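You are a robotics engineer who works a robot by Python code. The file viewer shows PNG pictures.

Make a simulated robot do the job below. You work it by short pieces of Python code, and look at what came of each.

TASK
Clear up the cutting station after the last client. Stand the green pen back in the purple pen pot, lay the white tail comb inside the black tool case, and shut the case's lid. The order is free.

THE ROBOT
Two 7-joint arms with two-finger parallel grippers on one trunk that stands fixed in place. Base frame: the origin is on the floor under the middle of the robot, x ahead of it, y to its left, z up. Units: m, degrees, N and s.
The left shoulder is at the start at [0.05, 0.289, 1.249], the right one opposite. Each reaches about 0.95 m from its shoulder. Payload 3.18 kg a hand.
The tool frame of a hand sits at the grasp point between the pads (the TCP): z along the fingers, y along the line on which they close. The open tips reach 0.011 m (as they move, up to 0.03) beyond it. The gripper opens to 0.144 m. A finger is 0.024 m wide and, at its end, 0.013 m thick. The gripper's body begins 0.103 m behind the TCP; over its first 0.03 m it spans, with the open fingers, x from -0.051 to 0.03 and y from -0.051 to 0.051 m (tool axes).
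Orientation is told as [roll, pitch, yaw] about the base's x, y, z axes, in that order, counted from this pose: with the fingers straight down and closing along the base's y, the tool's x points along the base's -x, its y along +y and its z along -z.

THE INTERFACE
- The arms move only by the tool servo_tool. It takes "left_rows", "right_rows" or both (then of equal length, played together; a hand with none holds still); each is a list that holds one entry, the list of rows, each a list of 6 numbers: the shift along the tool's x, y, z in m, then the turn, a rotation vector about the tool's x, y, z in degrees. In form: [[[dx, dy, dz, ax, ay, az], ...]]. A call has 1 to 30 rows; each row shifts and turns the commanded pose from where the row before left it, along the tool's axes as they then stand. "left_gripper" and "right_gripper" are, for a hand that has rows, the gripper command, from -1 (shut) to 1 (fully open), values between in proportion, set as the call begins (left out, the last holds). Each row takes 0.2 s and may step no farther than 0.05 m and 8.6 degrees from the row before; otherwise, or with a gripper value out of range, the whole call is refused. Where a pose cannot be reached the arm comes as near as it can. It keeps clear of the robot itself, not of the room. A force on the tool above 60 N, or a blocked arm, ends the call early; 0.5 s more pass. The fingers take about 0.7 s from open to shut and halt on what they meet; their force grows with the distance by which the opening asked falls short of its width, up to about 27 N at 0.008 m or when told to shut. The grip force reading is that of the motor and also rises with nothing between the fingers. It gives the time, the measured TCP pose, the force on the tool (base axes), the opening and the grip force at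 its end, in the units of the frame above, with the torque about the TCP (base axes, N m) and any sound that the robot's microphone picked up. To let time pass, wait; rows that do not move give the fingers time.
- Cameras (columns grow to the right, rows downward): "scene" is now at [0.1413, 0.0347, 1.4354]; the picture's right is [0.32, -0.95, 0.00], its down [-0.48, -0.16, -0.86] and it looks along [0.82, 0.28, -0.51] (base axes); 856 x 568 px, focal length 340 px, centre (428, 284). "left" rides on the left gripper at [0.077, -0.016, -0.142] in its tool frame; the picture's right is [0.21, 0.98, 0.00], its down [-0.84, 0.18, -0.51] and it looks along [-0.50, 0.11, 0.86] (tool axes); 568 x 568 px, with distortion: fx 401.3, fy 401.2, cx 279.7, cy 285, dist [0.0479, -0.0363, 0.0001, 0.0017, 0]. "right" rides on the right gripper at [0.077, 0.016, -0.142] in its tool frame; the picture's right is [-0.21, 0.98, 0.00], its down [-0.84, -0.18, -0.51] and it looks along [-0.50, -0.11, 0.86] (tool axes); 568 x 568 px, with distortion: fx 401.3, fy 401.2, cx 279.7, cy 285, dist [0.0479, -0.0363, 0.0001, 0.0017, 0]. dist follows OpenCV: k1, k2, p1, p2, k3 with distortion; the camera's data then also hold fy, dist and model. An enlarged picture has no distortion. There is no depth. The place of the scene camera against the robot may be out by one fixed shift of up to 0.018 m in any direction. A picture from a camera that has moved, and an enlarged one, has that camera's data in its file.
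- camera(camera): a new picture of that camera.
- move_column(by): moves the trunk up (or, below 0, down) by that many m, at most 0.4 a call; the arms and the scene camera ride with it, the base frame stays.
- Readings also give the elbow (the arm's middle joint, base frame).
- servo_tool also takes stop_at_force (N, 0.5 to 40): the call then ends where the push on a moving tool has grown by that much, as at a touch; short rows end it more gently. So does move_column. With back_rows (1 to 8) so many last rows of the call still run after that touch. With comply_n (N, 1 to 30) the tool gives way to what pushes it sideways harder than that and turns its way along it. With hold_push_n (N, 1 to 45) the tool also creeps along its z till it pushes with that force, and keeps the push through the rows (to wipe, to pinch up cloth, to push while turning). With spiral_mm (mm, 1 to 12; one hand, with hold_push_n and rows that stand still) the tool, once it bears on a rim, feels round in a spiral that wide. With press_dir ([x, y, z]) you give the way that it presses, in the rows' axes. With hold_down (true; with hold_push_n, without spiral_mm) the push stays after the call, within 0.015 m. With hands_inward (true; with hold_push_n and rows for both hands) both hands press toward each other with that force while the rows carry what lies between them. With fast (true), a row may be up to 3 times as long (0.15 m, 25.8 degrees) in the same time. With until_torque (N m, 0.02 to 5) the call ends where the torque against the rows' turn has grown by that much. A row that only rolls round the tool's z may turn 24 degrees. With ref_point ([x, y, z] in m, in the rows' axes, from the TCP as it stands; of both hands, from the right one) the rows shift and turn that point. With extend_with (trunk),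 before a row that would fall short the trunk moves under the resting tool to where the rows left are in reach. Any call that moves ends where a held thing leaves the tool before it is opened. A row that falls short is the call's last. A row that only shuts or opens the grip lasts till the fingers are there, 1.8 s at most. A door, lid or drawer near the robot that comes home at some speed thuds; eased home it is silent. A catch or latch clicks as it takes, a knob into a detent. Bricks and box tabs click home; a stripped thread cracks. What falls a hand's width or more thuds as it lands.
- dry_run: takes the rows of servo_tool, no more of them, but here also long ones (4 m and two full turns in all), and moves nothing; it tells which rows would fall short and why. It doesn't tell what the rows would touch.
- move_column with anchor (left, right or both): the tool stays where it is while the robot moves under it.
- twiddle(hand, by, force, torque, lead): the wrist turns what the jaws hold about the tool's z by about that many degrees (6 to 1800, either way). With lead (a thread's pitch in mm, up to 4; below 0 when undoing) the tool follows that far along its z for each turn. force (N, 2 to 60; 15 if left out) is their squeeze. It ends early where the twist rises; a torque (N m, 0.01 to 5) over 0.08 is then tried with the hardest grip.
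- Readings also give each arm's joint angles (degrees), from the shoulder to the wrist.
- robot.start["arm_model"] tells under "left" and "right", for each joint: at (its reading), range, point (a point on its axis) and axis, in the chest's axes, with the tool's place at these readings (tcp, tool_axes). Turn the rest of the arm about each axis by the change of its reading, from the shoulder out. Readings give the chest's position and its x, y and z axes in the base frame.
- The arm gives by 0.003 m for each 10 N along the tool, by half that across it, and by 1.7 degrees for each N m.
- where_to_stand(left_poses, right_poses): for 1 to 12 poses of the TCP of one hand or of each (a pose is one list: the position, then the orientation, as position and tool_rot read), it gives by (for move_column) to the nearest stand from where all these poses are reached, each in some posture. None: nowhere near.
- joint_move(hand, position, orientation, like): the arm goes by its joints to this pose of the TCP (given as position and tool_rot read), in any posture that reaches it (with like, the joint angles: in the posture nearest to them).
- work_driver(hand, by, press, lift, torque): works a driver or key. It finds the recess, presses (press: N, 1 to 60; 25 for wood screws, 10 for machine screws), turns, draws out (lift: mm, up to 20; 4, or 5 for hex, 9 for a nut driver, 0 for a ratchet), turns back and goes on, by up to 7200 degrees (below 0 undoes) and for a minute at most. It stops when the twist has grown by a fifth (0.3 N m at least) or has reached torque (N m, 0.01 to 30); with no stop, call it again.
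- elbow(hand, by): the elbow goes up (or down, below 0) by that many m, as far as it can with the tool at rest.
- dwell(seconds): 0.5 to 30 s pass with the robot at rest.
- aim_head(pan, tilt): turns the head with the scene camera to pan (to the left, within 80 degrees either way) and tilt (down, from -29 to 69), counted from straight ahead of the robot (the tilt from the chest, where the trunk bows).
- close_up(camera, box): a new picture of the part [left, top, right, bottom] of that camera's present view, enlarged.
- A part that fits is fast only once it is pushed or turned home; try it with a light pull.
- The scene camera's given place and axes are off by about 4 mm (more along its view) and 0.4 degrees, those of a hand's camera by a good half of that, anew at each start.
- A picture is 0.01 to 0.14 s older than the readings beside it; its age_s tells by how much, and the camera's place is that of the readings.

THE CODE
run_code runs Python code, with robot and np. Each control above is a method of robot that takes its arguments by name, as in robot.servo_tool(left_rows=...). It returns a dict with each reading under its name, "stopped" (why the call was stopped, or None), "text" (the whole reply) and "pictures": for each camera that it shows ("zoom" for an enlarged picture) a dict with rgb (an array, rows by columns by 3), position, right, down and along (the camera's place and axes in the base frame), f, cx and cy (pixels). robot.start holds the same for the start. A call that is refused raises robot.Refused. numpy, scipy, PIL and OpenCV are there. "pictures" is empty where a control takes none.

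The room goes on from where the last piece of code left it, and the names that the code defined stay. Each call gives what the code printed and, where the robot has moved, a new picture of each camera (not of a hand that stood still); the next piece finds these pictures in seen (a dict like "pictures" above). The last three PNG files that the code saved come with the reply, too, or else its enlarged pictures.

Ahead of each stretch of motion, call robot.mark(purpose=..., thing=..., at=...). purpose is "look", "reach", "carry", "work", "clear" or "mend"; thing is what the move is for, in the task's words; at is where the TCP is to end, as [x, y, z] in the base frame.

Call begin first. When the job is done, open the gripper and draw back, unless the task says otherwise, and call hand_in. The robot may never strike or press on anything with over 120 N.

Request:
begin()

```text
The code runs in /workdir/runs/start0.
clock: 0.0
left_position: [0.3986, 0.4089, 1.4159]
left_tool_rot: [0.0, 0.0, 0.0]
left_ft_force: [0.0, 0.0, 0.3]
left_torque: [0.01, -0.02, 0.0]
left_opening: 0.144
left_grip_force: 0.1
left_joint angles: [-2.7, 144.1, 25.5, 85.4, -84.6, 134.2, 148.4]
left_elbow: [0.0902, 0.494, 1.5493]
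right_position: [0.34, 0.0449, 1.4451]
right_tool_rot: [0.1, 0.0, -0.2]
right_ft_force: [0.3, 0.0, 0.4]
right_torque: [-0.01, 0.05, 0.04]
right_opening: 0.1435
right_grip_force: 0.0
right_joint angles: [148.3, -1.7, -91.9, 63.4, -89.3, 141.9, -160.6]
right_elbow: [0.243, -0.2467, 1.5539]
trunk travel left (down, up): [-0.328, 0.041]
chest position: [0.0291, -0.0005, 1.2492]
chest axes: [[1.0, 0.0, -0.0007], [0.0, 1.0, 0.0], [0.0007, 0.0, 1.0]]
head pan, tilt: [18.9, 30.4]
at 0 s; pictures: scene, right, left
```

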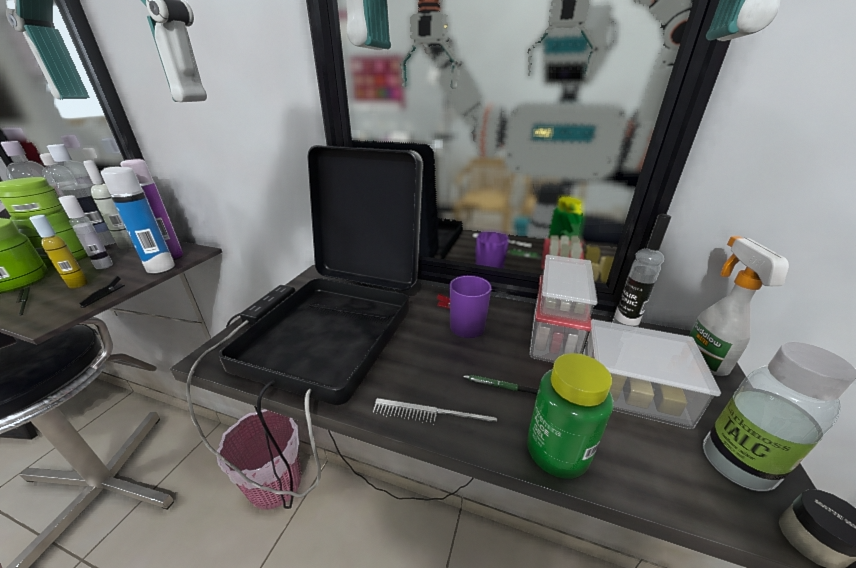

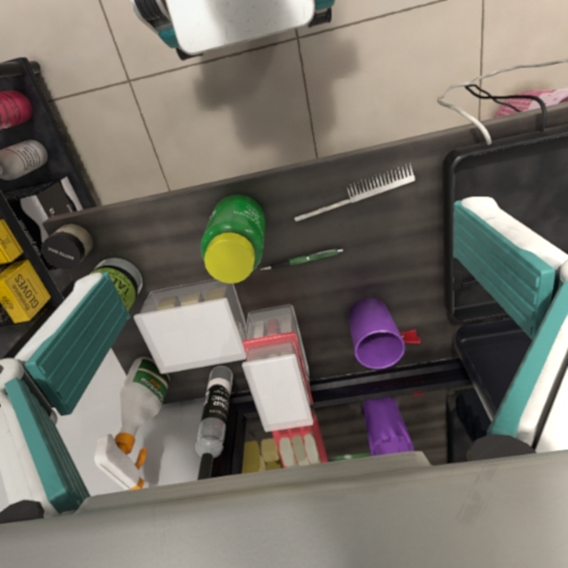

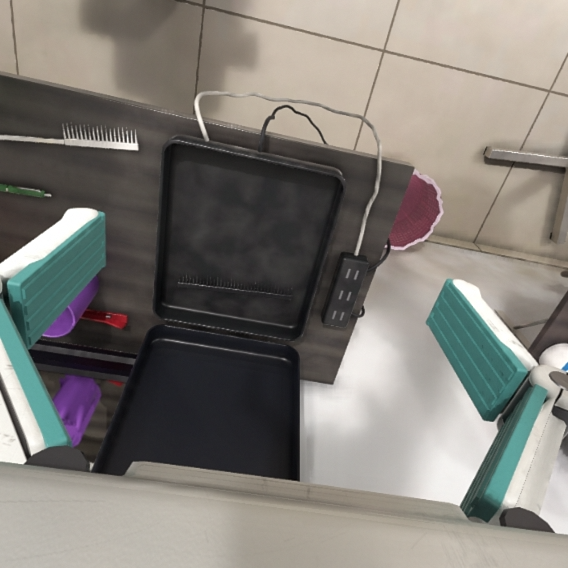

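```python
import json
s=robot.start
print(s.keys())
for k,p in s['pictures'].items():
    print(k,{a:(b if a!='rgb' else b.shape) for a,b in p.items()})
print(s['arm_model'])
print(s.get('text'))
z1=robot.close_up(camera='scene',box=[350,330,560,470])
print(z1.keys(), z1['text'])
print({a:(b if a!='rgb' else b.shape) for a,b in z1['pictures']['zoom'].items()})
z2=robot.close_up(camera='right',box=[250,130,440,320])
z3=robot.close_up(camera='scene',box=[190,130,500,420])
```

```text
dict_keys(['stopped', 'text', 'clock', 'left_position', 'left_tool_rot', 'left_ft_force', 'left_torque', 'left_opening', 'left_grip_force', 'left_joint angles', 'left_elbow', 'right_position', 'right_tool_rot', 'right_ft_force', 'right_torque', 'right_opening', 'right_grip_force', 'right_joint angles', 'right_elbow', 'trunk travel left (down, up)', 'chest position', 'chest axes', 'head pan, tilt', 'pictures', 'arm_model'])
scene {'position': array([0.1413, 0.0347, 1.4354]), 'right': array([ 0.3247, -0.9458,  0.    ]), 'down': array([-0.4784, -0.1642, -0.8627]), 'along': array([ 0.8159,  0.2801, -0.5058]), 'f': 339.8, 'cx': 428.0, 'cy': 284.0, 'age_s': 0.026, 'rgb': (568, 856, 3)}
right {'position': array([0.2632, 0.0623, 1.5874]), 'right': array([0.2099, 0.9778, 0.0011]), 'down': array([ 0.8427, -0.1814,  0.5068]), 'along': array([ 0.4958, -0.1055, -0.862 ]), 'f': 401.3, 'cx': 279.7, 'cy': 285.0, 'fy': 401.2, 'dist': array([ 0.0479, -0.0363,  0.0001,  0.0017,  0.    ]), 'model': 'radial', 'age_s': 0.035, 'rgb': (568, 568, 3)}
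left {'position': array([0.3206, 0.393 , 1.5585]), 'right': array([-2.106e-01,  9.775e-01, -2.000e-04]), 'down': array([0.842 , 0.1816, 0.5081]), 'along': array([ 0.4967,  0.1068, -0.8613]), 'f': 401.3, 'cx': 279.7, 'cy': 285.0, 'fy': 401.2, 'dist': array([ 0.0479, -0.0363,  0.0001,  0.0017,  0.    ]), 'model': 'radial', 'age_s': 0.026, 'rgb': (568, 568, 3)}
{'left': {'at': [-2.66, 144.11, 25.48, 85.43, -84.62, 134.21, 148.43], 'range': [[-66.0, 170.0], [-23.0, 147.0], [-147.0, 147.0], [2.0, 144.0], [-164.0, 164.0], [-164.0, 164.0], [-172.0, 172.0]], 'point': [[0.02, 0.2156, 0.0], [0.02, 0.2886, 0.0], [0.0241, 0.3526, 0.0884], [0.0623, 0.4911, 0.3011], [0.1594, 0.4779, 0.3553], [0.3681, 0.4092, 0.4179], [0.3682, 0.4092, 0.3629]], 'axis': [[0.0, -1.0, 0.0], [0.9989, 0.0, -0.0464], [-0.0376, -0.5863, -0.8093], [0.4052, 0.7313, -0.5486], [-0.9136, 0.3007, -0.2739], [-0.4545, 0.7375, 0.4995], [-0.0013, 0.0002, 1.0]], 'slides': [False, False, False, False, False, False, False], 'tcp': [0.3684, 0.4092, 0.1669], 'tool_axes': [[-1.0, -0.0008, -0.0013], [-0.0008, 1.0, -0.0002], [0.0013, -0.0002, -1.0]]}, 'right': {'at': [148.26, -1.72, -91.95, 63.44, -89.35, 141.89, -160.56], 'range': [[-66.0, 170.0], [-23.0, 147.0], [-147.0, 147.0], [2.0, 144.0], [-164.0, 164.0], [-164.0, 164.0], [-172.0, 172.0]], 'point': [[0.02, -0.2156, 0.0], [0.02, -0.2886, 0.0], [0.0774, -0.2853, 0.0928], [0.2119, -0.2464, 0.308], [0.2529, -0.1621, 0.3691], [0.3094, 0.0452, 0.4471], [0.3094, 0.0452, 0.3921]], 'axis': [[0.0, -1.0, 0.0], [0.8504, 0.0, -0.5261], [0.5259, 0.0299, 0.85], [-0.8504, 0.034, 0.525], [0.2469, 0.9069, 0.3413], [-0.2871, 0.8176, -0.4992], [0.0007, 0.0015, -1.0]], 'slides': [False, False, False, False, False, False, False], 'tcp': [0.3095, 0.0455, 0.1961], 'tool_axes': [[-1.0, 0.001, -0.0007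], [0.001, 1.0, 0.0014], [0.0007, 0.0015, -1.0]]}}
clock: 0.0
left_position: [0.3986, 0.4089, 1.4159]
left_tool_rot: [0.0, 0.0, 0.0]
left_ft_force: [0.0, 0.0, 0.3]
left_torque: [0.01, -0.02, 0.0]
left_opening: 0.144
left_grip_force: 0.1
left_joint angles: [-2.7, 144.1, 25.5, 85.4, -84.6, 134.2, 148.4]
left_elbow: [0.0902, 0.494, 1.5493]
right_position: [0.34, 0.0449, 1.4451]
right_tool_rot: [0.1, 0.0, -0.2]
right_ft_force: [0.3, 0.0, 0.4]
right_torque: [-0.01, 0.05, 0.04]
right_opening: 0.1435
right_grip_force: 0.0
right_joint angles: [148.3, -1.7, -91.9, 63.4, -89.3, 141.9, -160.6]
right_elbow: [0.243, -0.2467, 1.5539]
trunk travel left (down, up): [-0.328, 0.041]
chest position: [0.0291, -0.0005, 1.2492]
chest axes: [[1.0, 0.0, -0.0007], [0.0, 1.0, 0.0], [0.0007, 0.0, 1.0]]
head pan, tilt: [18.9, 30.4]
dict_keys(['stopped', 'text', '4.06 times; it has an f, cx and cy of its own', 'pictures']) 4.06 times; it has an f, cx and cy of its own
{'position': array([0.1413, 0.0347, 1.4354]), 'right': array([ 0.3247, -0.9458,  0.    ]), 'down': array([-0.4784, -0.1642, -0.8627]), 'along': array([ 0.8159,  0.2801, -0.5058]), 'f': 1378.6, 'cx': 318.5, 'cy': -186.6, 'age_s': 0.026, 'rgb': (568, 856, 3)}
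at 0 s; pictures: 002_zoom.png, 003_zoom.png, 004_zoom.png
```

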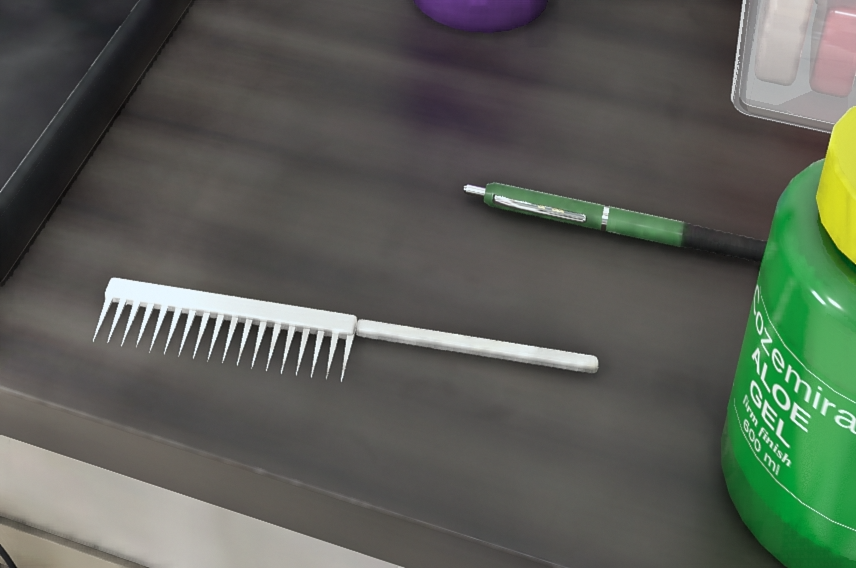

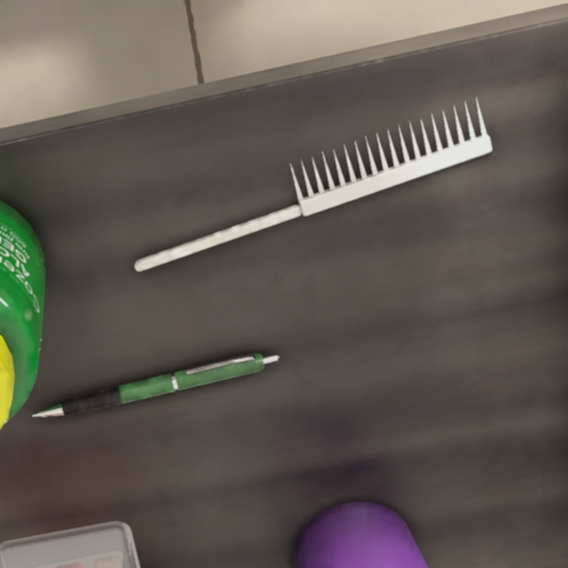

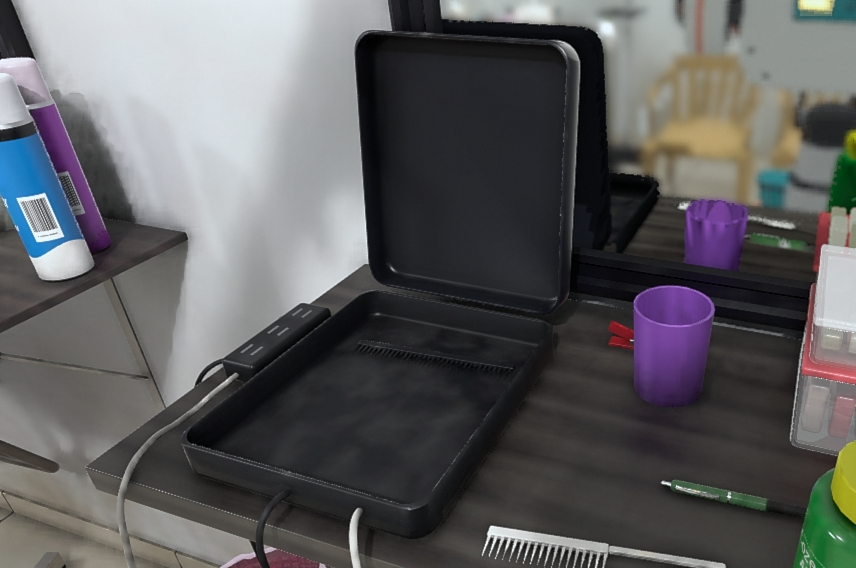

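```python
import cv2
from PIL import Image
from scipy.spatial.transform import Rotation as Rot
def ray(p,u,v):
    f=p['f']; fy=p.get('fy',f)
    if p.get('dist') is not None:
        K=np.array([[f,0,p['cx']],[0,fy,p['cy']],[0,0,1.]])
        x,y=cv2.undistortPoints(np.array([[[u,v]]],float),K,np.array(p['dist'],float))[0,0]
    else:
        x=(u-p['cx'])/f; y=(v-p['cy'])/fy
    d=x*np.array(p['right'])+y*np.array(p['down'])+np.array(p['along'])
    return np.array(p['position'],float), d/np.linalg.norm(d)
def tri(*obs):
    A=np.zeros((3,3));b=np.zeros(3);rs=[]
    for p,u,v in obs:
        o,d=ray(p,u,v);M=np.eye(3)-np.outer(d,d);A+=M;b+=M@o;rs.append((o,M))
    X=np.linalg.solve(A,b)
    return X.round(4),[round(float(np.linalg.norm(M@(X-o))),4) for o,M in rs]
def onz(p,u,v,z):
    o,d=ray(p,u,v);return (o+d*(z-o[2])/d[2]).round(4)
def proj(p,X):
    X=np.array(X,float)-p['position']
    c=np.array([X@p['right'],X@p['down'],X@p['along']])
    x,y=c[0]/c[2],c[1]/c[2]
    if p.get('dist') is not None:
        k1,k2,p1,p2,k3=p['dist'];r2=x*x+y*y;rad=1+k1*r2+k2*r2*r2+k3*r2**3
        x,y=x*rad+2*p1*x*y+p2*(r2+2*x*x), y*rad+p1*(r2+2*y*y)+2*p2*x*y
    return np.array([p['f']*x+p['cx'],p.get('fy',p['f'])*y+p['cy']])
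def Z(cam,box):
    return robot.close_up(camera=cam,box=box)['pictures']['zoom']
S1=z1['pictures']['zoom'];R1=z2['pictures']['zoom'];S2=z3['pictures']['zoom']
print('tail end',tri((S1,598,364),(R1,135,266)))
print('comb junction',tri((S1,357,325),(R1,301,210)))
print('comb corner',tri((S1,109,279),(R1,492,150)))
print('pen click',tri((S1,464,188),(R1,279,357)))
print('pen ring',tri((S1,605,217),(R1,175,382)))
L1=Z('left',[130,110,380,360])
L2=Z('left',[0,80,160,240])
R2=Z('right',[330,280,440,390])
```

```text
tail end (array([0.4848, 0.0422, 1.0137]), [0.0038, 0.0038])
comb junction (array([0.4722, 0.1282, 1.0151]), [0.0048, 0.0048])
comb corner (array([0.4594, 0.2212, 1.0191]), [0.0062, 0.0062])
pen click (array([0.5468, 0.1066, 1.0199]), [0.0045, 0.0045])
pen ring (array([0.5507, 0.0505, 1.0187]), [0.0037, 0.0037])
at 0 s; pictures: 005_zoom.png, 006_zoom.png, 007_zoom.png
```

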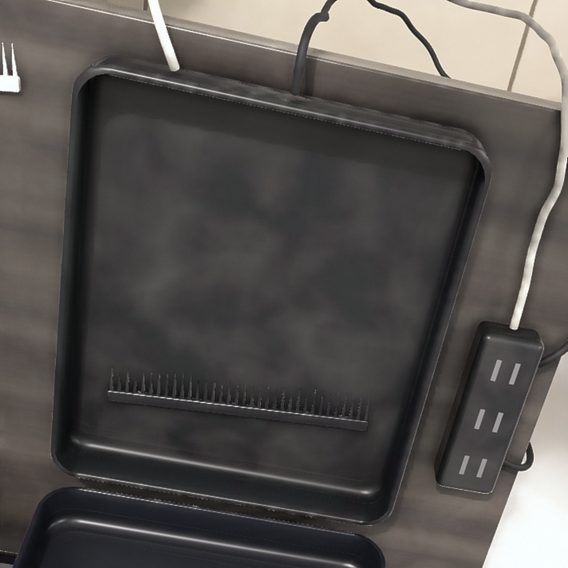

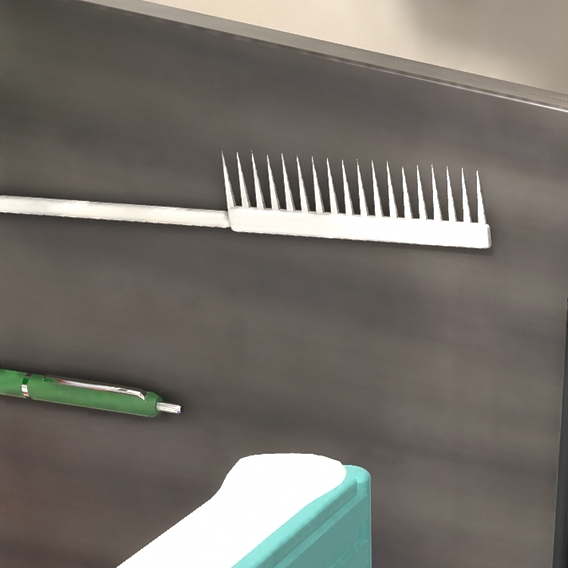

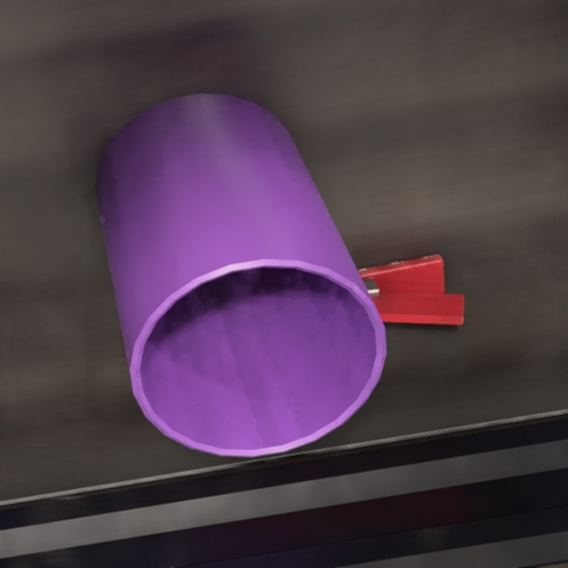

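```python
pts={
'junction':[(S1,357,325),(R1,301,210),(L2,230,219)],
'corner':[(S1,109,279),(R1,492,150),(L2,490,247)],
'click':[(S1,464,188),(R1,279,357),(L2,181,409)],
'ring':[(S1,605,217),(R1,175,382),(L2,25,385)],
'tooth1':[(S1,342,381),(R1,291,163),(L2,222,150)],
'toothN':[(S1,93,342),(R1,477,97),(L2,477,170)],
}
A=np.zeros((3,3));b=np.zeros(3)
for k,o in pts.items():
    X,e=tri(*o[1:]);print(k,X,e, proj(S1,X).round(1),o[0][1:])
    oo,d=ray(*o[0]);M=np.eye(3)-np.outer(d,d);print('   off',(M@(X-oo)).round(4));A+=M;b+=M@(X-oo)
print(np.linalg.solve(A,b))
S3=Z('scene',[290,130,450,300])
S4=Z('scene',[200,260,420,420])
R3=Z('right',[420,110,568,400])
```

```text
junction [0.4914 0.1276 0.9757] [0.0032, 0.0032] [383.9 355.1] (357, 325)
   off [-0.0049 -0.0128 -0.0068]
corner [0.4804 0.2269 0.9763] [0.0034, 0.0034] [142.9 309. ] (109, 279)
   off [-0.0024 -0.0157 -0.0091]
click [0.5729 0.105  0.9778] [0.0034, 0.0034] [486.8 217.3] (464, 188)
   off [-0.0059 -0.0121 -0.0079]
ring [0.5742 0.0455 0.9815] [0.0034, 0.0034] [625.3 243.4] (605, 217)
   off [-0.0059 -0.0101 -0.0062]
tooth1 [0.4659 0.1257 0.975 ] [0.0034, 0.0034] [369.4 411.4] (342, 381)
   off [-0.0047 -0.0126 -0.0063]
toothN [0.4523 0.2209 0.9756] [0.0038, 0.0038] [126.2 369.8] (93, 342)
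   off [-0.002  -0.0147 -0.0079]
[ 0.00602077 -0.00973714 -0.01998027]
at 0 s; pictures: 008_zoom.png, 009_zoom.png, 010_zoom.png
```

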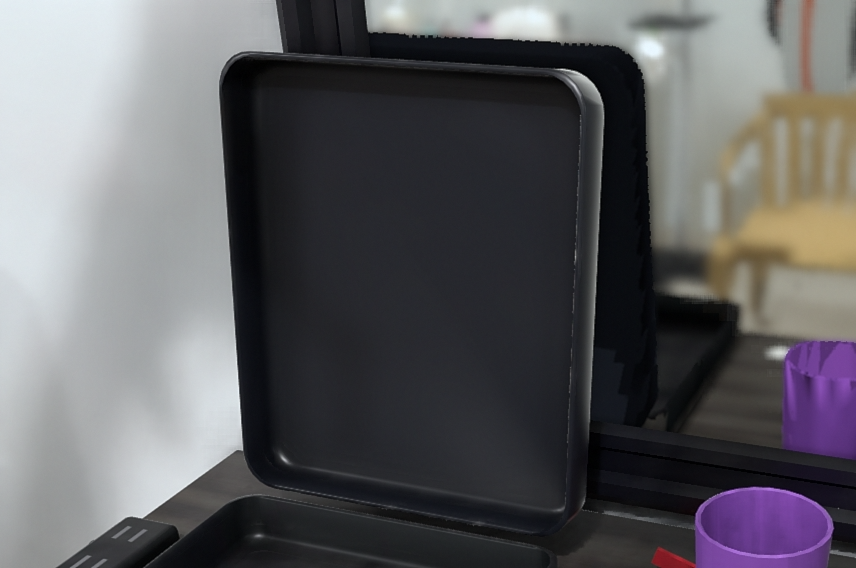

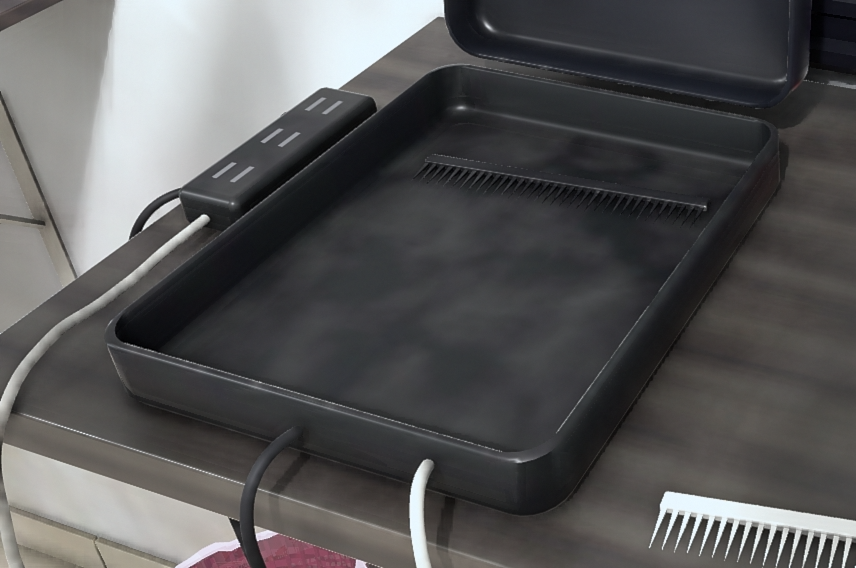

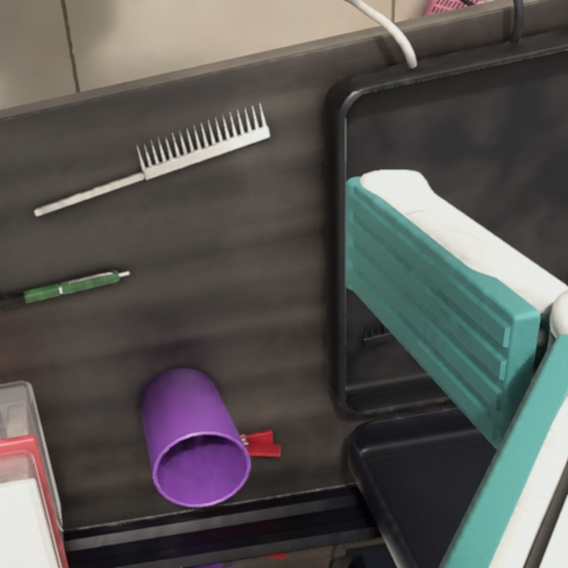

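```python
from scipy.optimize import least_squares
for p in (S1,S2,S3,S4): p['cam']='S'
for p in (R1,R2,R3): p['cam']='R'
for p in (L1,L2): p['cam']='L'
S0=dict(s['pictures']['scene'],cam='S');R0=dict(s['pictures']['right'],cam='R');L0=dict(s['pictures']['left'],cam='L')
pts.update({
'tail':[(S1,598,364),(R1,135,266)],
'wc':[(S4,429,463),(L1,175,68),(R3,413,66)],
'bc':[(S4,296,432),(L1,297,93),(R3,516,39)],
'bcl':[(S4,432,155),(L1,367,430)],
'bcr':[(S4,709,202),(L1,108,400),(R3,364,342)],
'ps':[(S4,207,218),(L1,515,328)],
's1':[(S4,224,171),(L1,515,374)],'s2':[(S4,243,174),(L1,496,370)],
's3':[(S4,272,135),(L1,497,421)],'s4':[(S4,289,138),(L1,480,419)],
's5':[(S4,316,103),(L1,481,468)],'s6':[(S4,332,106),(L1,464,465)],
})
def corr(p,c):
    q=dict(p);M=np.array([p['right'],p['down'],p['along']]).T
    q['position']=np.array(p['position'])+M@c[:3]
    M2=M@Rot.from_rotvec(np.radians(c[3:])).as_matrix()
    q['right'],q['down'],q['along']=M2.T
    return q
def BA(pts,flat=(),extra=None):
    names=list(pts);X0=np.array([tri(*pts[n])[0] for n in names])
    sig={'S':[.009,.009,.01,.4,.4,.4],'R':[.0022,.0022,.003,.22,.22,.22],'L':[.0022,.0022,.003,.22,.22,.22]}
    def res(x):
        C={'S':x[:6],'R':x[6:12],'L':x[12:18]};X=x[18:].reshape(-1,3);r=[]
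        for k in C:r+=list(C[k]/sig[k])
        for n,Xi in zip(names,X):
            for p,u,v in pts[n]:
                r+=list((proj(corr(p,C[p['cam']]),Xi)-[u,v])/1.5)
        for g in flat:
            zs=np.array([X[names.index(n)][2] for n in g]);r+=list((zs-zs.mean())/0.0005)
        if extra:r+=list(extra(dict(zip(names,X))))
        return np.array(r)
    o=least_squares(res,np.r_[np.zeros(18),X0.ravel()],loss='soft_l1',x_scale=np.r_[np.tile([.01]*3+[1]*3,3),np.ones(X0.size)*.01])
    x=o.x;print('cost',o.cost)
    return {'S':x[:6],'R':x[6:12],'L':x[12:18]},dict(zip(names,x[18:].reshape(-1,3).round(4)))
C,X=BA(pts,flat=[['tooth1','toothN'],['s1','s2','s3','s4','s5','s6'],['bcl','bcr'],['tail','junction']])
for k in C:print(k,C[k].round(4))
for k in X:print(k,X[k])
cc=lambda p:corr(p,C[p['cam']])
```

```text
cost 9.303543061907588
S [ 0.0096  0.0101  0.0116 -0.3272 -0.0141 -0.0864]
R [ 0.0006  0.0012 -0.0004 -0.2012  0.0716  0.127 ]
L [ 0.0002 -0.0012 -0.0007  0.1781  0.0087  0.0404]
junction [0.4901 0.1286 0.9807]
corner [0.4789 0.2277 0.9814]
click [0.571  0.1062 0.9824]
ring [0.5726 0.0465 0.9849]
tooth1 [0.465  0.1266 0.9796]
toothN [0.4513 0.2214 0.9795]
tail [0.5026 0.038  0.9808]
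wc [0.4406 0.3216 1.0066]
bc [0.4395 0.3934 1.0021]
bcl [0.6713 0.4889 0.9855]
bcr [0.6837 0.2994 0.9854]
ps [0.5659 0.5689 0.9904]
s1 [0.5913 0.5743 1.0071]
s2 [0.5916 0.5607 1.0072]
s3 [0.6312 0.5738 1.0073]
s4 [0.632  0.5615 1.0073]
s5 [0.6721 0.5742 1.0072]
s6 [0.6722 0.5615 1.0073]
at 0 s; pictures: none, as the robot has not moved
```

```python
S5=Z('scene',[420,265,540,345]);S5['cam']='S'
print('pen tip',onz(cc(R1),33,416,0.983),'click',onz(cc(R1),279,357,0.983),'ring',onz(cc(R1),175,382,0.983),'grip start',onz(cc(R1),120,395,0.983), 'grip end',onz(cc(R1),63,410,0.983))
print('pen width',onz(cc(R1),146,379,0.983),onz(cc(R1),150,398,0.983))
S6=Z('scene',[500,230,740,490]);S6['cam']='S'
R4=Z('right',[180,180,340,440]);R4['cam']='R'
```

```text
pen tip [ 0.5781 -0.0363  0.983 ] click [0.571  0.1059 0.983 ] ring [0.574  0.0467 0.983 ] grip start [0.5754 0.0149 0.983 ] grip end [ 0.5779 -0.0187  0.983 ]
pen width [0.5686 0.0311 0.983 ] [0.5809 0.0311 0.983 ]
at 0 s; pictures: 011_zoom.png, 012_zoom.png, 013_zoom.png
```

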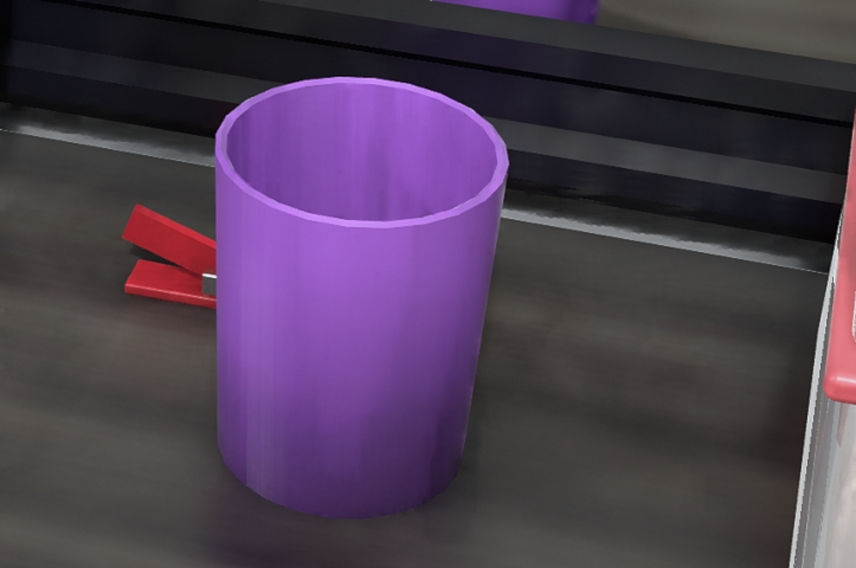

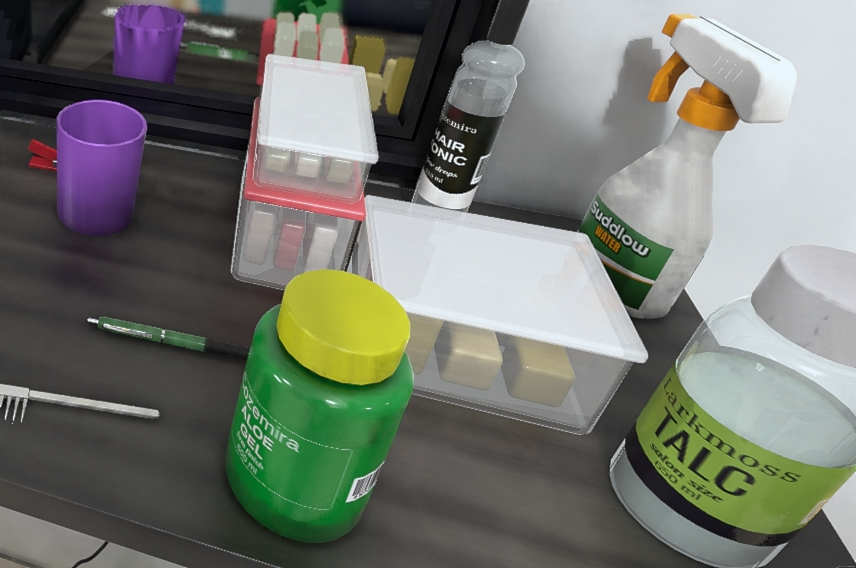

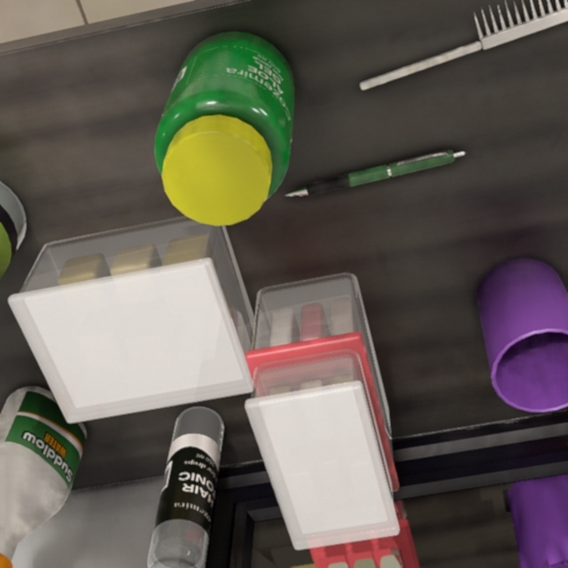

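```python
def fitcirc(obs,x0):
    def res(x):
        r=[]
        for p,uv in obs:
            for u,v in uv:
                o,d=ray(p,u,v);P=o+d*(x[2]-o[2])/d[2];r.append(np.hypot(*(P[:2]-x[:2]))-x[3])
        return np.array(r)*1000
    o=least_squares(res,x0);return o.x.round(4),np.abs(o.fun).max().round(2)
print('pot rim',fitcirc([(cc(S5),[(215,143),(345,76),(509,160),(385,228),(260,200),(460,104),(470,208),(260,93)]),(cc(R2),[(131,370),(275,259),(386,345),(245,457),(175,292),(350,286),(350,415),(160,430)])],[.7,.15,1.07,.04]))
print('pot base',[onz(cc(S5),u,v,0.977) for u,v in [(350,518),(218,452),(462,462)]],onz(cc(R2),205,93,0.977))
print('jar cap',fitcirc([(cc(S6),[(283,303),(335,269),(410,325),(365,357),(310,341),(385,286)]),(cc(R4),[(163,180),(215,129),(270,178),(218,225)])],[.5,-.06,1.12,.04]))
print('box top', tri((cc(S6),258,143),(cc(R4),360,381)),tri((cc(S6),377,160),(cc(R4),246,400)),tri((cc(S6),267,55),(cc(R4),399,533)),tri((cc(S6),365,67),(cc(R4),295,549)))
print('red lid',tri((cc(S6),246,193),(cc(R4),361,335)))
print('box base',onz(cc(S6),233,277,0.977),onz(cc(R4),353,273,0.977))
print('big box',tri((cc(S6),647,360),(cc(R4),9,298)),onz(cc(R4),210,259,1.05))
print('clip',tri((cc(S5),130,221),(cc(R2),464,309)))
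print('mirror frame base',onz(cc(S5),0,127,0.977),onz(cc(S5),825,268,0.977))
# case rim: fit lines
def fitcase():
    # x: cx,cy,yaw,hx,hy,z
    obs=[(cc(S4),'-x',[(150,356),(260,388),(480,453)]),(cc(S4),'+y',[(122,309),(270,194),(410,86)]),(cc(S4),'+x',[(500,70),(740,113)]),(cc(S4),'-y',[(565,432),(670,285),(765,153)]),
         (cc(L1),'-x',[(140,74),(300,107),(455,142)]),(cc(L1),'+y',[(486,200),(440,365),(405,490)]),(cc(L1),'+x',[(110,482),(340,518)]),(cc(L1),'-y',[(72,130),(62,290),(53,430)])]
    def res(x):
        r=[];c,sn=np.cos(x[2]),np.sin(x[2])
        for p,side,uv in obs:
            for u,v in uv:
                o,d=ray(p,u,v);P=(o+d*(x[5]-o[2])/d[2])[:2]-x[:2];q=[c*P[0]+sn*P[1],-sn*P[0]+c*P[1]]
                i='xy'.index(side[1]);sg=1 if side[0]=='+' else -1
                r.append(sg*q[i]-x[3+i])
        return np.array(r)*1000
    o=least_squares(res,[.6,.4,0,.15,.12,1.02]);print(o.x.round(4),o.fun.round(1));return o.x
case=fitcase()
S7=Z('scene',[295,135,375,190]);S7['cam']='S'
S8=Z('scene',[370,135,450,190]);S8['cam']='S'
L3=Z('left',[90,290,320,500]);L3['cam']='L'
```

```text
pot rim (array([0.7148, 0.1334, 1.0783, 0.0399]), np.float64(1.27))
pot base [array([0.6812, 0.1223, 0.977 ]), array([0.6979, 0.166 , 0.977 ]), array([0.7168, 0.097 , 0.977 ])] [0.6797 0.14   0.977 ]
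jar cap (array([ 0.4826, -0.0494,  1.1289,  0.0324]), np.float64(2.06))
box top (array([0.663 , 0.0019, 1.1151]), [0.0004, 0.0004]) (array([ 0.6587, -0.0795,  1.1201]), [0.0006, 0.0006]) (array([0.8161, 0.0025, 1.1193]), [0.0002, 0.0002]) (array([ 0.8143, -0.0807,  1.1215]), [0.0004, 0.0004])
red lid (array([0.6574, 0.0044, 1.0711]), [0.0006, 0.0006])
box base [6.655e-01 2.000e-04 9.770e-01] [6.642e-01 4.000e-04 9.770e-01]
big box (array([ 0.5791, -0.2426,  1.0578]), [0.0005, 0.0005]) [ 0.5824 -0.091   1.05  ]
clip (array([0.7767, 0.2187, 0.999 ]), [0.0002, 0.0002])
mirror frame base [0.854  0.2919 0.977 ] [0.8572 0.0032 0.977 ]
[0.5896 0.3938 0.007  0.1446 0.1253 1.0171] [-0.7 -0.4  0.7  0.3 -0.5 -2.1  1.   2.4 -0.4 -0.   0.8  0.3  0.7 -0.6
 -1.1  0.9  2.5 -0.8 -2.6 -0.5 -0.2  0.3]
at 0 s; pictures: 014_zoom.png, 015_zoom.png, 016_zoom.png
```

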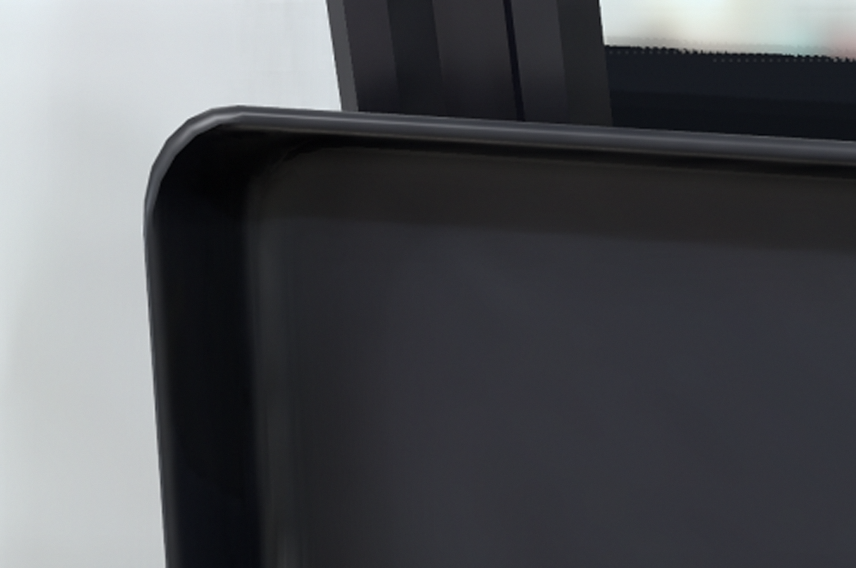

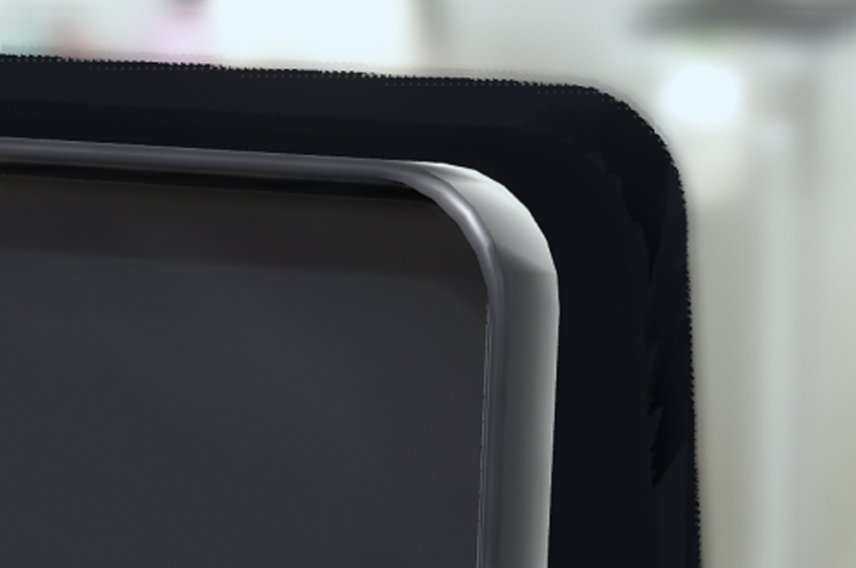

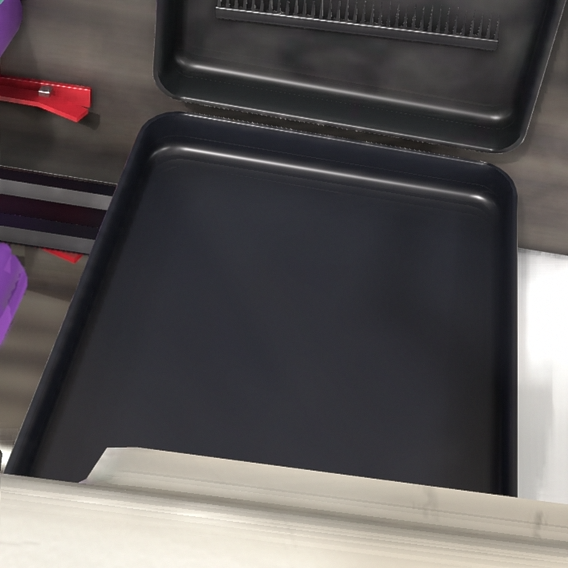

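```python
def ony(p,u,v,y):
    o,d=ray(p,u,v);return (o+d*(y-o[1])/d[1]).round(4)
def onx(p,u,v,x):
    o,d=ray(p,u,v);return (o+d*(x-o[0])/d[0]).round(4)
def fitlid():
    # x: bx,bz (bottom outer edge of rim), ang, yaw, cy, hy, len
    obs=[(cc(S3),'top',[(300,55),(500,66)]),(cc(S3),'+y',[(220,100),(232,280),(243,440)]),(cc(S3),'-y',[(586,120),(578,300),(570,490)]),(cc(S3),'bot',[(290,492),(520,534)]),
         (cc(L3),'+y',[(517,220),(517,490)]),(cc(L3),'-y',[(130,152),(70,308),(5,470)]),(cc(L3),'bot',[(200,113),(470,162)]),
         (cc(R3),'-y',[(357,475),(395,560)]),(cc(R3),'bot',[(385,418),(445,408)])]
    def res(x):
        r=[];Rz=Rot.from_euler('z',x[3]).as_matrix()
        B=np.array([x[0],x[4],x[1]]);u_=Rz@np.array([-np.cos(x[2]),0,np.sin(x[2])]);y_=Rz@[0,1,0];n=np.cross(u_,y_)
        for p,side,uv in obs:
            for u,v in uv:
                o,d=ray(p,u,v);P=o+d*((B-o)@n)/(d@n)-B
                r.append({'top':P@u_-x[6],'bot':P@u_,'+y':P@y_-x[5],'-y':-P@y_-x[5]}[side])
        r.append((x[5]-0.127)*.5);r.append((x[6]-0.293)*.3)
        return np.array(r)*1000
    o=least_squares(res,[.745,1.02,1.75,0,.394,.127,.29]);print(o.x.round(4),np.degrees(o.x[2:4]),o.fun.round(1));return o.x
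lid=fitlid()
y0=lid[4]-lid[5]
print([ony(cc(S8),u,v,y0) for u,v in [(505,290),(558,290),(498,560),(547,560)]])
print('lid top',lid[0]-np.cos(lid[2])*lid[6],lid[1]+np.sin(lid[2])*lid[6])
print('frame',onx(cc(S7),340,100,0.855),onx(cc(S7),608,100,0.855), 'wall/counter', onz(cc(S3),240,451,0.977),onz(cc(L0),334,383,0.977))
print('counter front',onz(cc(L0),414,168,0.977),onz(cc(L0),0,77,0.977),onz(cc(R0),316,163,0.977))
print('cables',tri((cc(S0),189,390),(cc(L0),365,122)))
```

```text
[0.7433 1.0175 1.737  0.0043 0.3926 0.1266 0.2934] [99.52252648  0.24810336] [-0.3  0.4 -0.   0.7  1.2 -2.8 -3.3 -3.5  0.1  0.4 -0.6 -1.3 -0.4 -1.3
 -0.8 -2.2  1.6  4.7  7.3 -0.2  0.2 -0.2  0.1]
[array([0.7814, 0.2661, 1.288 ]), array([0.8102, 0.2661, 1.2827]), array([0.7755, 0.2661, 1.2397]), array([0.8027, 0.2661, 1.2328])]
lid top 0.7918461634186014 1.3068427305984374
frame [0.855  0.5143 1.2984] [0.855  0.4471 1.3017] wall/counter [0.8494 0.6088 0.977 ] [0.8465 0.6146 0.977 ]
counter front [0.4232 0.6107 0.977 ] [0.4265 0.0507 0.977 ] [0.423  0.0858 0.977 ]
cables (array([0.3817, 0.5171, 0.9946]), [0.0049, 0.0049])
at 0 s; pictures: none, as the robot has not moved
```

```python
from scipy.interpolate import PchipInterpolator, CubicSpline
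from scipy.spatial.transform import RotationSpline, Slerp
Rb=np.diag([-1.,1,-1])
def RM(rpy): return Rot.from_euler('xyz',rpy,degrees=True).as_matrix()@Rb
def RPY(R): return Rot.from_matrix(R@Rb.T).as_euler('xyz',degrees=True)
def RA(ax,deg): return Rot.from_euler(ax,deg,degrees=True).as_matrix()
last=s
def cur(h='left'): return np.array(last[h+'_position'],float),RM(last[h+'_tool_rot'])
def torows(poses,start=None):
    p,R=start or cur();rows=[]
    for q,Q in poses:
        rows.append([float(v) for v in np.r_[R.T@(np.array(q)-p),np.degrees(Rot.from_matrix(R.T@Q).as_rotvec())]]);p,R=np.array(q),Q
    return rows
def bez(P,t):
    P=[np.array(p,float) for p in P]
    while len(P)>1:P=[a*(1-t)+b*t for a,b in zip(P[:-1],P[1:])]
    return P[0]
def sstep(t,a=0,b=1):
    t=np.clip((t-a)/(b-a),0,1);return t*t*(3-2*t)
def timed(fn,v=0.035,w=7.0,ramp=3):
    T=np.linspace(0,1,401);PP=[fn(t) for t in T]
    c=np.r_[0,np.cumsum([max(np.linalg.norm(b[0]-a[0])/v,np.degrees(Rot.from_matrix(a[1].T@b[1]).magnitude())/w,1e-7) for a,b in zip(PP[:-1],PP[1:])])]
    n=int(np.ceil(c[-1]+ramp));k=np.arange(n)+.5
    sp=np.minimum(1,np.minimum(k,n-k)/ramp);u=np.cumsum(sp)/sp.sum()
    return [fn(t) for t in np.interp(u*c[-1],c,T)]
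def curve(ctrl,R1,rw=(0,1),start=None,**kw):
    p,R=start or cur();sl=Slerp([0,1],Rot.from_matrix([R,R1]))
    return timed(lambda t:(bez([p]+list(ctrl),t),sl(float(sstep(t,*rw))).as_matrix()),**kw)
def show(r):
    for k in ('stopped','clock','left_position','left_tool_rot','left_ft_force','left_torque','left_opening','left_grip_force','left_joint angles','left_elbow','chest position'):
        print(k,r.get(k))
    for k in r:
        if k not in s and k!='pictures':print('  *',k,r[k])
def go(poses,grip=None,**kw):
    global last
    if grip is not None:kw['left_gripper']=float(grip)
    r=robot.servo_tool(left_rows=[torows(poses)],**kw);last=r;show(r);return r
G=lambda w:w/0.144*2-1
Rc=RM([0,0,-82.1])
al=28
Rp=RA('x',-al)@RM([0,0,-90]);Rp=RA('z',2.9)@Rp
print('pen tool z',Rp[:,2],'x',Rp[:,0])
def Rpot(yaw): return RA('z',yaw-90)@RA('x',90-al)@RM([0,0,-90])
print('pot tool z',Rpot(-15)[:,2],Rpot(-15)[:,0])
seq=[([0.492,0.113,1.08],Rc),([0.492,0.113,1.008],Rc),([0.51,0.2,1.10],Rc),([0.56,0.375,1.08],RM([0,0,-88])),([0.56,0.375,1.014],RM([0,0,-88])),([0.56,0.36,1.1],RM([0,0,-88])),([0.572,0.11,1.07],Rp),([0.572,0.085,1.01],Rp),([0.58,0.13,1.15],Rp),([0.69,0.14,1.23],Rpot(0)),([0.69,0.14,1.11],Rpot(0))]
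print(robot.dry_run(left_rows=[torows(seq)])['text'])
```

```text
pen tool z [ 0.02375195 -0.46887034 -0.88294759] x [-0.04467091  0.88181685 -0.46947156]
pot tool z [ 0.85286188 -0.22852365 -0.46947156] [ 0.45347471 -0.12150818  0.88294759]
left hand would fall short: row 1, 2, 3, 8, 9, 10, 11 (row 1: joint 1, 2 at its end (1 is at the shoulder); short by 0.059 m and 10.0 degrees; another posture of the arm reaches the last pose; with extend_with the robot looks for a place from which the rows are in reach)
at 0 s; pictures: scene
```

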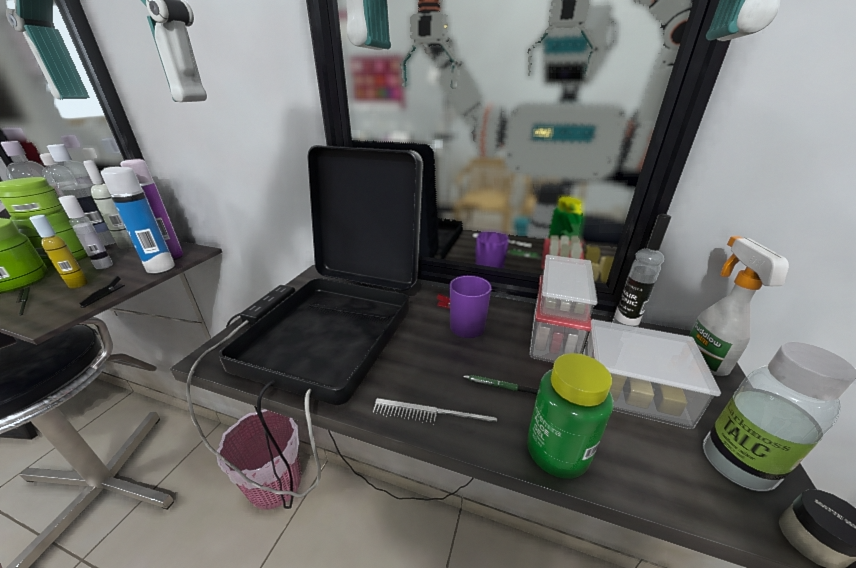

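```python
AM=s['arm_model']
def fk(q,h='left',chest=None):
    m=AM[h];ch=np.array(last['chest position']) if chest is None else chest
    R=np.eye(3);t=np.zeros(3);P=[]
    for i in range(7):
        pt=np.array(m['point'][i]);P.append(R@pt+t+ch)
        Ri=Rot.from_rotvec(np.array(m['axis'][i])*np.radians(q[i]-m['at'][i])).as_matrix()
        t=t+R@(pt-Ri@pt);R=R@Ri
    return R@m['tcp']+t+ch,R@np.array(m['tool_axes']).T,np.array(P)
def ik(p,R,q0,h='left',w=0.002,mg=2):
    rg=np.array(AM[h]['range']);q0=np.clip(q0,rg[:,0]+mg+.1,rg[:,1]-mg-.1)
    def res(q):
        a,b,_=fk(q,h);return np.r_[(a-p)*1000,np.degrees(Rot.from_matrix(b.T@R).as_rotvec())*3,(q-q0)*w]
    o=least_squares(res,q0,bounds=(rg[:,0]+mg,rg[:,1]-mg),max_nfev=80);return o.x,np.linalg.norm(o.fun[:6])
rng=np.random.default_rng(0)
def sols(p,R,h='left',n=25):
    rg=np.array(AM[h]['range']);out=[]
    for i in range(n):
        q,e=ik(np.array(p),R,rng.uniform(rg[:,0],rg[:,1]),h)
        if e<0.5:out.append(q)
    out.sort(key=lambda q:q[0])
    for q in out:print('  ',q.round(0),'elbow',fk(q,h)[2][3].round(2))
    return out
np.set_printoptions(suppress=True,linewidth=160)
print(fk(s['left_joint angles'])[0],fk(s['right_joint angles'],'right')[0])
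print('comb');a=sols([0.492,0.113,1.008],Rc)
print('pen');a=sols([0.572,0.085,1.01],Rp)
print('pot');a=sols([0.69,0.14,1.11],Rpot(-10))
```

```text
[0.39769634 0.40863503 1.41604003] [0.33815645 0.04508519 1.44592256]
comb
   [  64.   21.  -56.  105.  143. -162.   63.] elbow [0.37 0.39 1.11]
   [  74.   25.  -69.  105. -152.  136.  122.] elbow [0.38 0.42 1.17]
   [  81.   27.  -78.  105.  128. -124.   38.] elbow [0.38 0.43 1.2 ]
   [  82.   27.  -79.  105.  128. -123.   37.] elbow [0.38 0.43 1.21]
   [ 127.   14. -135.  105.  -73.   62.  146.] elbow [0.35 0.35 1.45]
pen
   [ 45.   4. -18.  94. 157. 162.  63.] elbow [0.33 0.31 1.01]
   [ 46.   5. -19.  94. 162. 159.  67.] elbow [0.33 0.31 1.02]
   [ 46.   5. -19.  94. 162. 159.  67.] elbow [0.33 0.31 1.02]
   [ 46.   5. -19.  94. 162. 159.  67.] elbow [0.33 0.31 1.02]
   [ 46.   5. -19.  94. 162. 159.  67.] elbow [0.33 0.31 1.02]
   [  52.   17.  -34.   94. -162.  132.   96.] elbow [0.34 0.38 1.05]
   [  80.   35.  -78.   94. -109.   85.  125.] elbow [0.36 0.47 1.2 ]
   [ 86.  35. -87.  94. 123. -79.  -9.] elbow [0.36 0.47 1.23]
   [ 102.   33. -110.   94.  133.  -62.  -20.] elbow [0.36 0.46 1.31]
   [ 105.   32. -115.   94.  -75.   58.  126.] elbow [0.36 0.46 1.32]
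   [ 117.   25. -133.   94.  153.  -46.  -39.] elbow [0.36 0.42 1.38]
pot
   [ 31. -18.  -5. 113. 139. 101. -40.] elbow [0.25 0.17 0.97]
   [ 38.   7. -24. 113. 153. 103. -12.] elbow [0.29 0.32 0.98]
   [  38.    8.  -25.  113.   37. -102. -127.] elbow [0.29 0.33 0.98]
   [ 39.  10. -26. 113. 154. 102.  -9.] elbow [0.3  0.34 0.99]
   [ 46.  20. -37. 113. 162.  99.   6.] elbow [0.32 0.4  1.02]
   [  58.   31.  -54.  113.   47.  -93. -100.] elbow [0.33 0.46 1.09]
   [ 100.   38. -105.  113.   50.  -73.  -71.] elbow [0.35 0.49 1.29]
at 0 s; pictures: none, as the robot has not moved
```

```python
q0=np.array(s['left_joint angles'])
for tgt in ([0.492,0.113,1.10],[0.47,0.25,1.2]):
  for seed in ([90,27,-90,105,-120,100,130],[105,22,-108,105,-100,85,135],[120,18,-125,105,-80,70,140]):
    q1,e=ik(np.array(tgt),Rc,np.array(seed,float));print(tgt,q1.round(0),round(e,2))
    for t in np.linspace(0,1,7)[1:]:
        p,R,P=fk(q0+(q1-q0)*t);a=fk(q0)[0];d=np.array(tgt)-a;u=np.clip((p-a)@d/(d@d),0,1)
        print('   ',p.round(2),R[:,2].round(2),'elb',P[3].round(2),'dev',np.linalg.norm(p-a-u*d).round(2))
print(robot.where_to_stand(left_poses=[[0.492,0.113,1.008,0,0,-82.1],[0.572,0.085,1.01]+list(map(float,RPY(Rp)))])['text'])
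```

```text
[0.492, 0.113, 1.1] [ 102.   28.  -89.  103. -116.  115.  135.] 0.0
    [0.36 0.54 1.35] [ 0.11 -0.21 -0.97] elb [0.03 0.59 1.46] dev 0.15
    [0.37 0.58 1.24] [ 0.12 -0.43 -0.89] elb [0.03 0.64 1.34] dev 0.25
    [0.43 0.5  1.14] [ 0.02 -0.57 -0.82] elb [0.1  0.65 1.24] dev 0.26
    [0.48 0.36 1.1 ] [-0.12 -0.55 -0.83] elb [0.21 0.61 1.2 ] dev 0.18
    [0.5  0.21 1.1 ] [-0.17 -0.34 -0.93] elb [0.32 0.53 1.24] dev 0.08
    [0.49 0.11 1.1 ] [-0. -0. -1.] elb [0.38 0.43 1.32] dev 0.0
[0.492, 0.113, 1.1] [ 117.   26. -107.  103.  -97.   97.  140.] 0.0
    [0.36 0.55 1.35] [ 0.14 -0.25 -0.96] elb [0.02 0.59 1.46] dev 0.16
    [0.38 0.57 1.23] [ 0.17 -0.49 -0.85] elb [0.02 0.64 1.33] dev 0.24
    [0.45 0.47 1.14] [ 0.06 -0.65 -0.76] elb [0.11 0.65 1.24] dev 0.23
    [0.5  0.32 1.12] [-0.1  -0.62 -0.78] elb [0.23 0.61 1.22] dev 0.14
    [0.5  0.18 1.11] [-0.16 -0.39 -0.91] elb [0.32 0.53 1.28] dev 0.04
    [0.49 0.11 1.1 ] [-0. -0. -1.] elb [0.36 0.42 1.39] dev 0.0
[0.492, 0.113, 1.1] [ 129.   20. -123.  103.  -79.   81.  139.] 0.0
    [0.36 0.55 1.35] [ 0.17 -0.29 -0.94] elb [0.01 0.59 1.45] dev 0.16
    [0.39 0.56 1.23] [ 0.2  -0.57 -0.8 ] elb [0.03 0.65 1.32] dev 0.24
    [0.47 0.44 1.15] [ 0.07 -0.73 -0.68] elb [0.12 0.65 1.23] dev 0.2
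    [0.5  0.26 1.13] [-0.13 -0.69 -0.71] elb [0.25 0.59 1.24] dev 0.09
    [0.49 0.13 1.12] [-0.19 -0.43 -0.88] elb [0.33 0.5  1.33] dev 0.0
    [0.49 0.11 1.1 ] [ 0. -0. -1.] elb [0.33 0.39 1.46] dev 0.0
[0.47, 0.25, 1.2] [ 116.   46.  -91.  107. -112.  127.  116.] 0.0
    [0.34 0.53 1.38] [ 0.11 -0.19 -0.98] elb [0.01 0.57 1.47] dev 0.14
    [0.34 0.57 1.29] [ 0.14 -0.4  -0.91] elb [-0.    0.63  1.37] dev 0.22
    [0.38 0.53 1.21] [ 0.07 -0.54 -0.84] elb [0.05 0.65 1.28] dev 0.22
    [0.43 0.43 1.18] [-0.05 -0.53 -0.84] elb [0.15 0.64 1.25] dev 0.16
    [0.46 0.32 1.18] [-0.11 -0.34 -0.93] elb [0.24 0.6  1.28] dev 0.07
    [0.47 0.25 1.2 ] [-0. -0. -1.] elb [0.3  0.53 1.37] dev 0.0
[0.47, 0.25, 1.2] [ 131.   44. -111.  107.  -96.  111.  120.] 0.0
    [0.34 0.54 1.37] [ 0.14 -0.22 -0.96] elb [0.   0.58 1.47] dev 0.15
    [0.34 0.57 1.28] [ 0.19 -0.46 -0.87] elb [-0.01  0.63  1.36] dev 0.22
    [0.39 0.51 1.2 ] [ 0.1  -0.62 -0.78] elb [0.06 0.65 1.27] dev 0.21
    [0.45 0.39 1.18] [-0.04 -0.6  -0.8 ] elb [0.16 0.64 1.26] dev 0.13
    [0.47 0.29 1.19] [-0.11 -0.38 -0.92] elb [0.24 0.59 1.32] dev 0.04
    [0.47 0.25 1.2 ] [-0. -0. -1.] elb [0.27 0.52 1.43] dev 0.0
[0.47, 0.25, 1.2] [ 144.   39. -127.  107.  -82.   98.  119.] 0.0
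    [0.34 0.55 1.37] [ 0.16 -0.26 -0.95] elb [-0.    0.58  1.46] dev 0.16
    [0.35 0.57 1.26] [ 0.21 -0.53 -0.82] elb [-0.01  0.64  1.34] dev 0.22
    [0.41 0.48 1.2 ] [ 0.1  -0.69 -0.72] elb [0.07 0.65 1.26] dev 0.19
    [0.46 0.35 1.18] [-0.07 -0.66 -0.75] elb [0.18 0.63 1.27] dev 0.09
    [0.47 0.25 1.19] [-0.13 -0.4  -0.9 ] elb [0.25 0.57 1.35] dev 0.01
    [0.47 0.25 1.2 ] [ 0. -0. -1.] elb [0.24 0.5  1.48] dev 0.0
by: 0.0
at 0 s; pictures: scene
```

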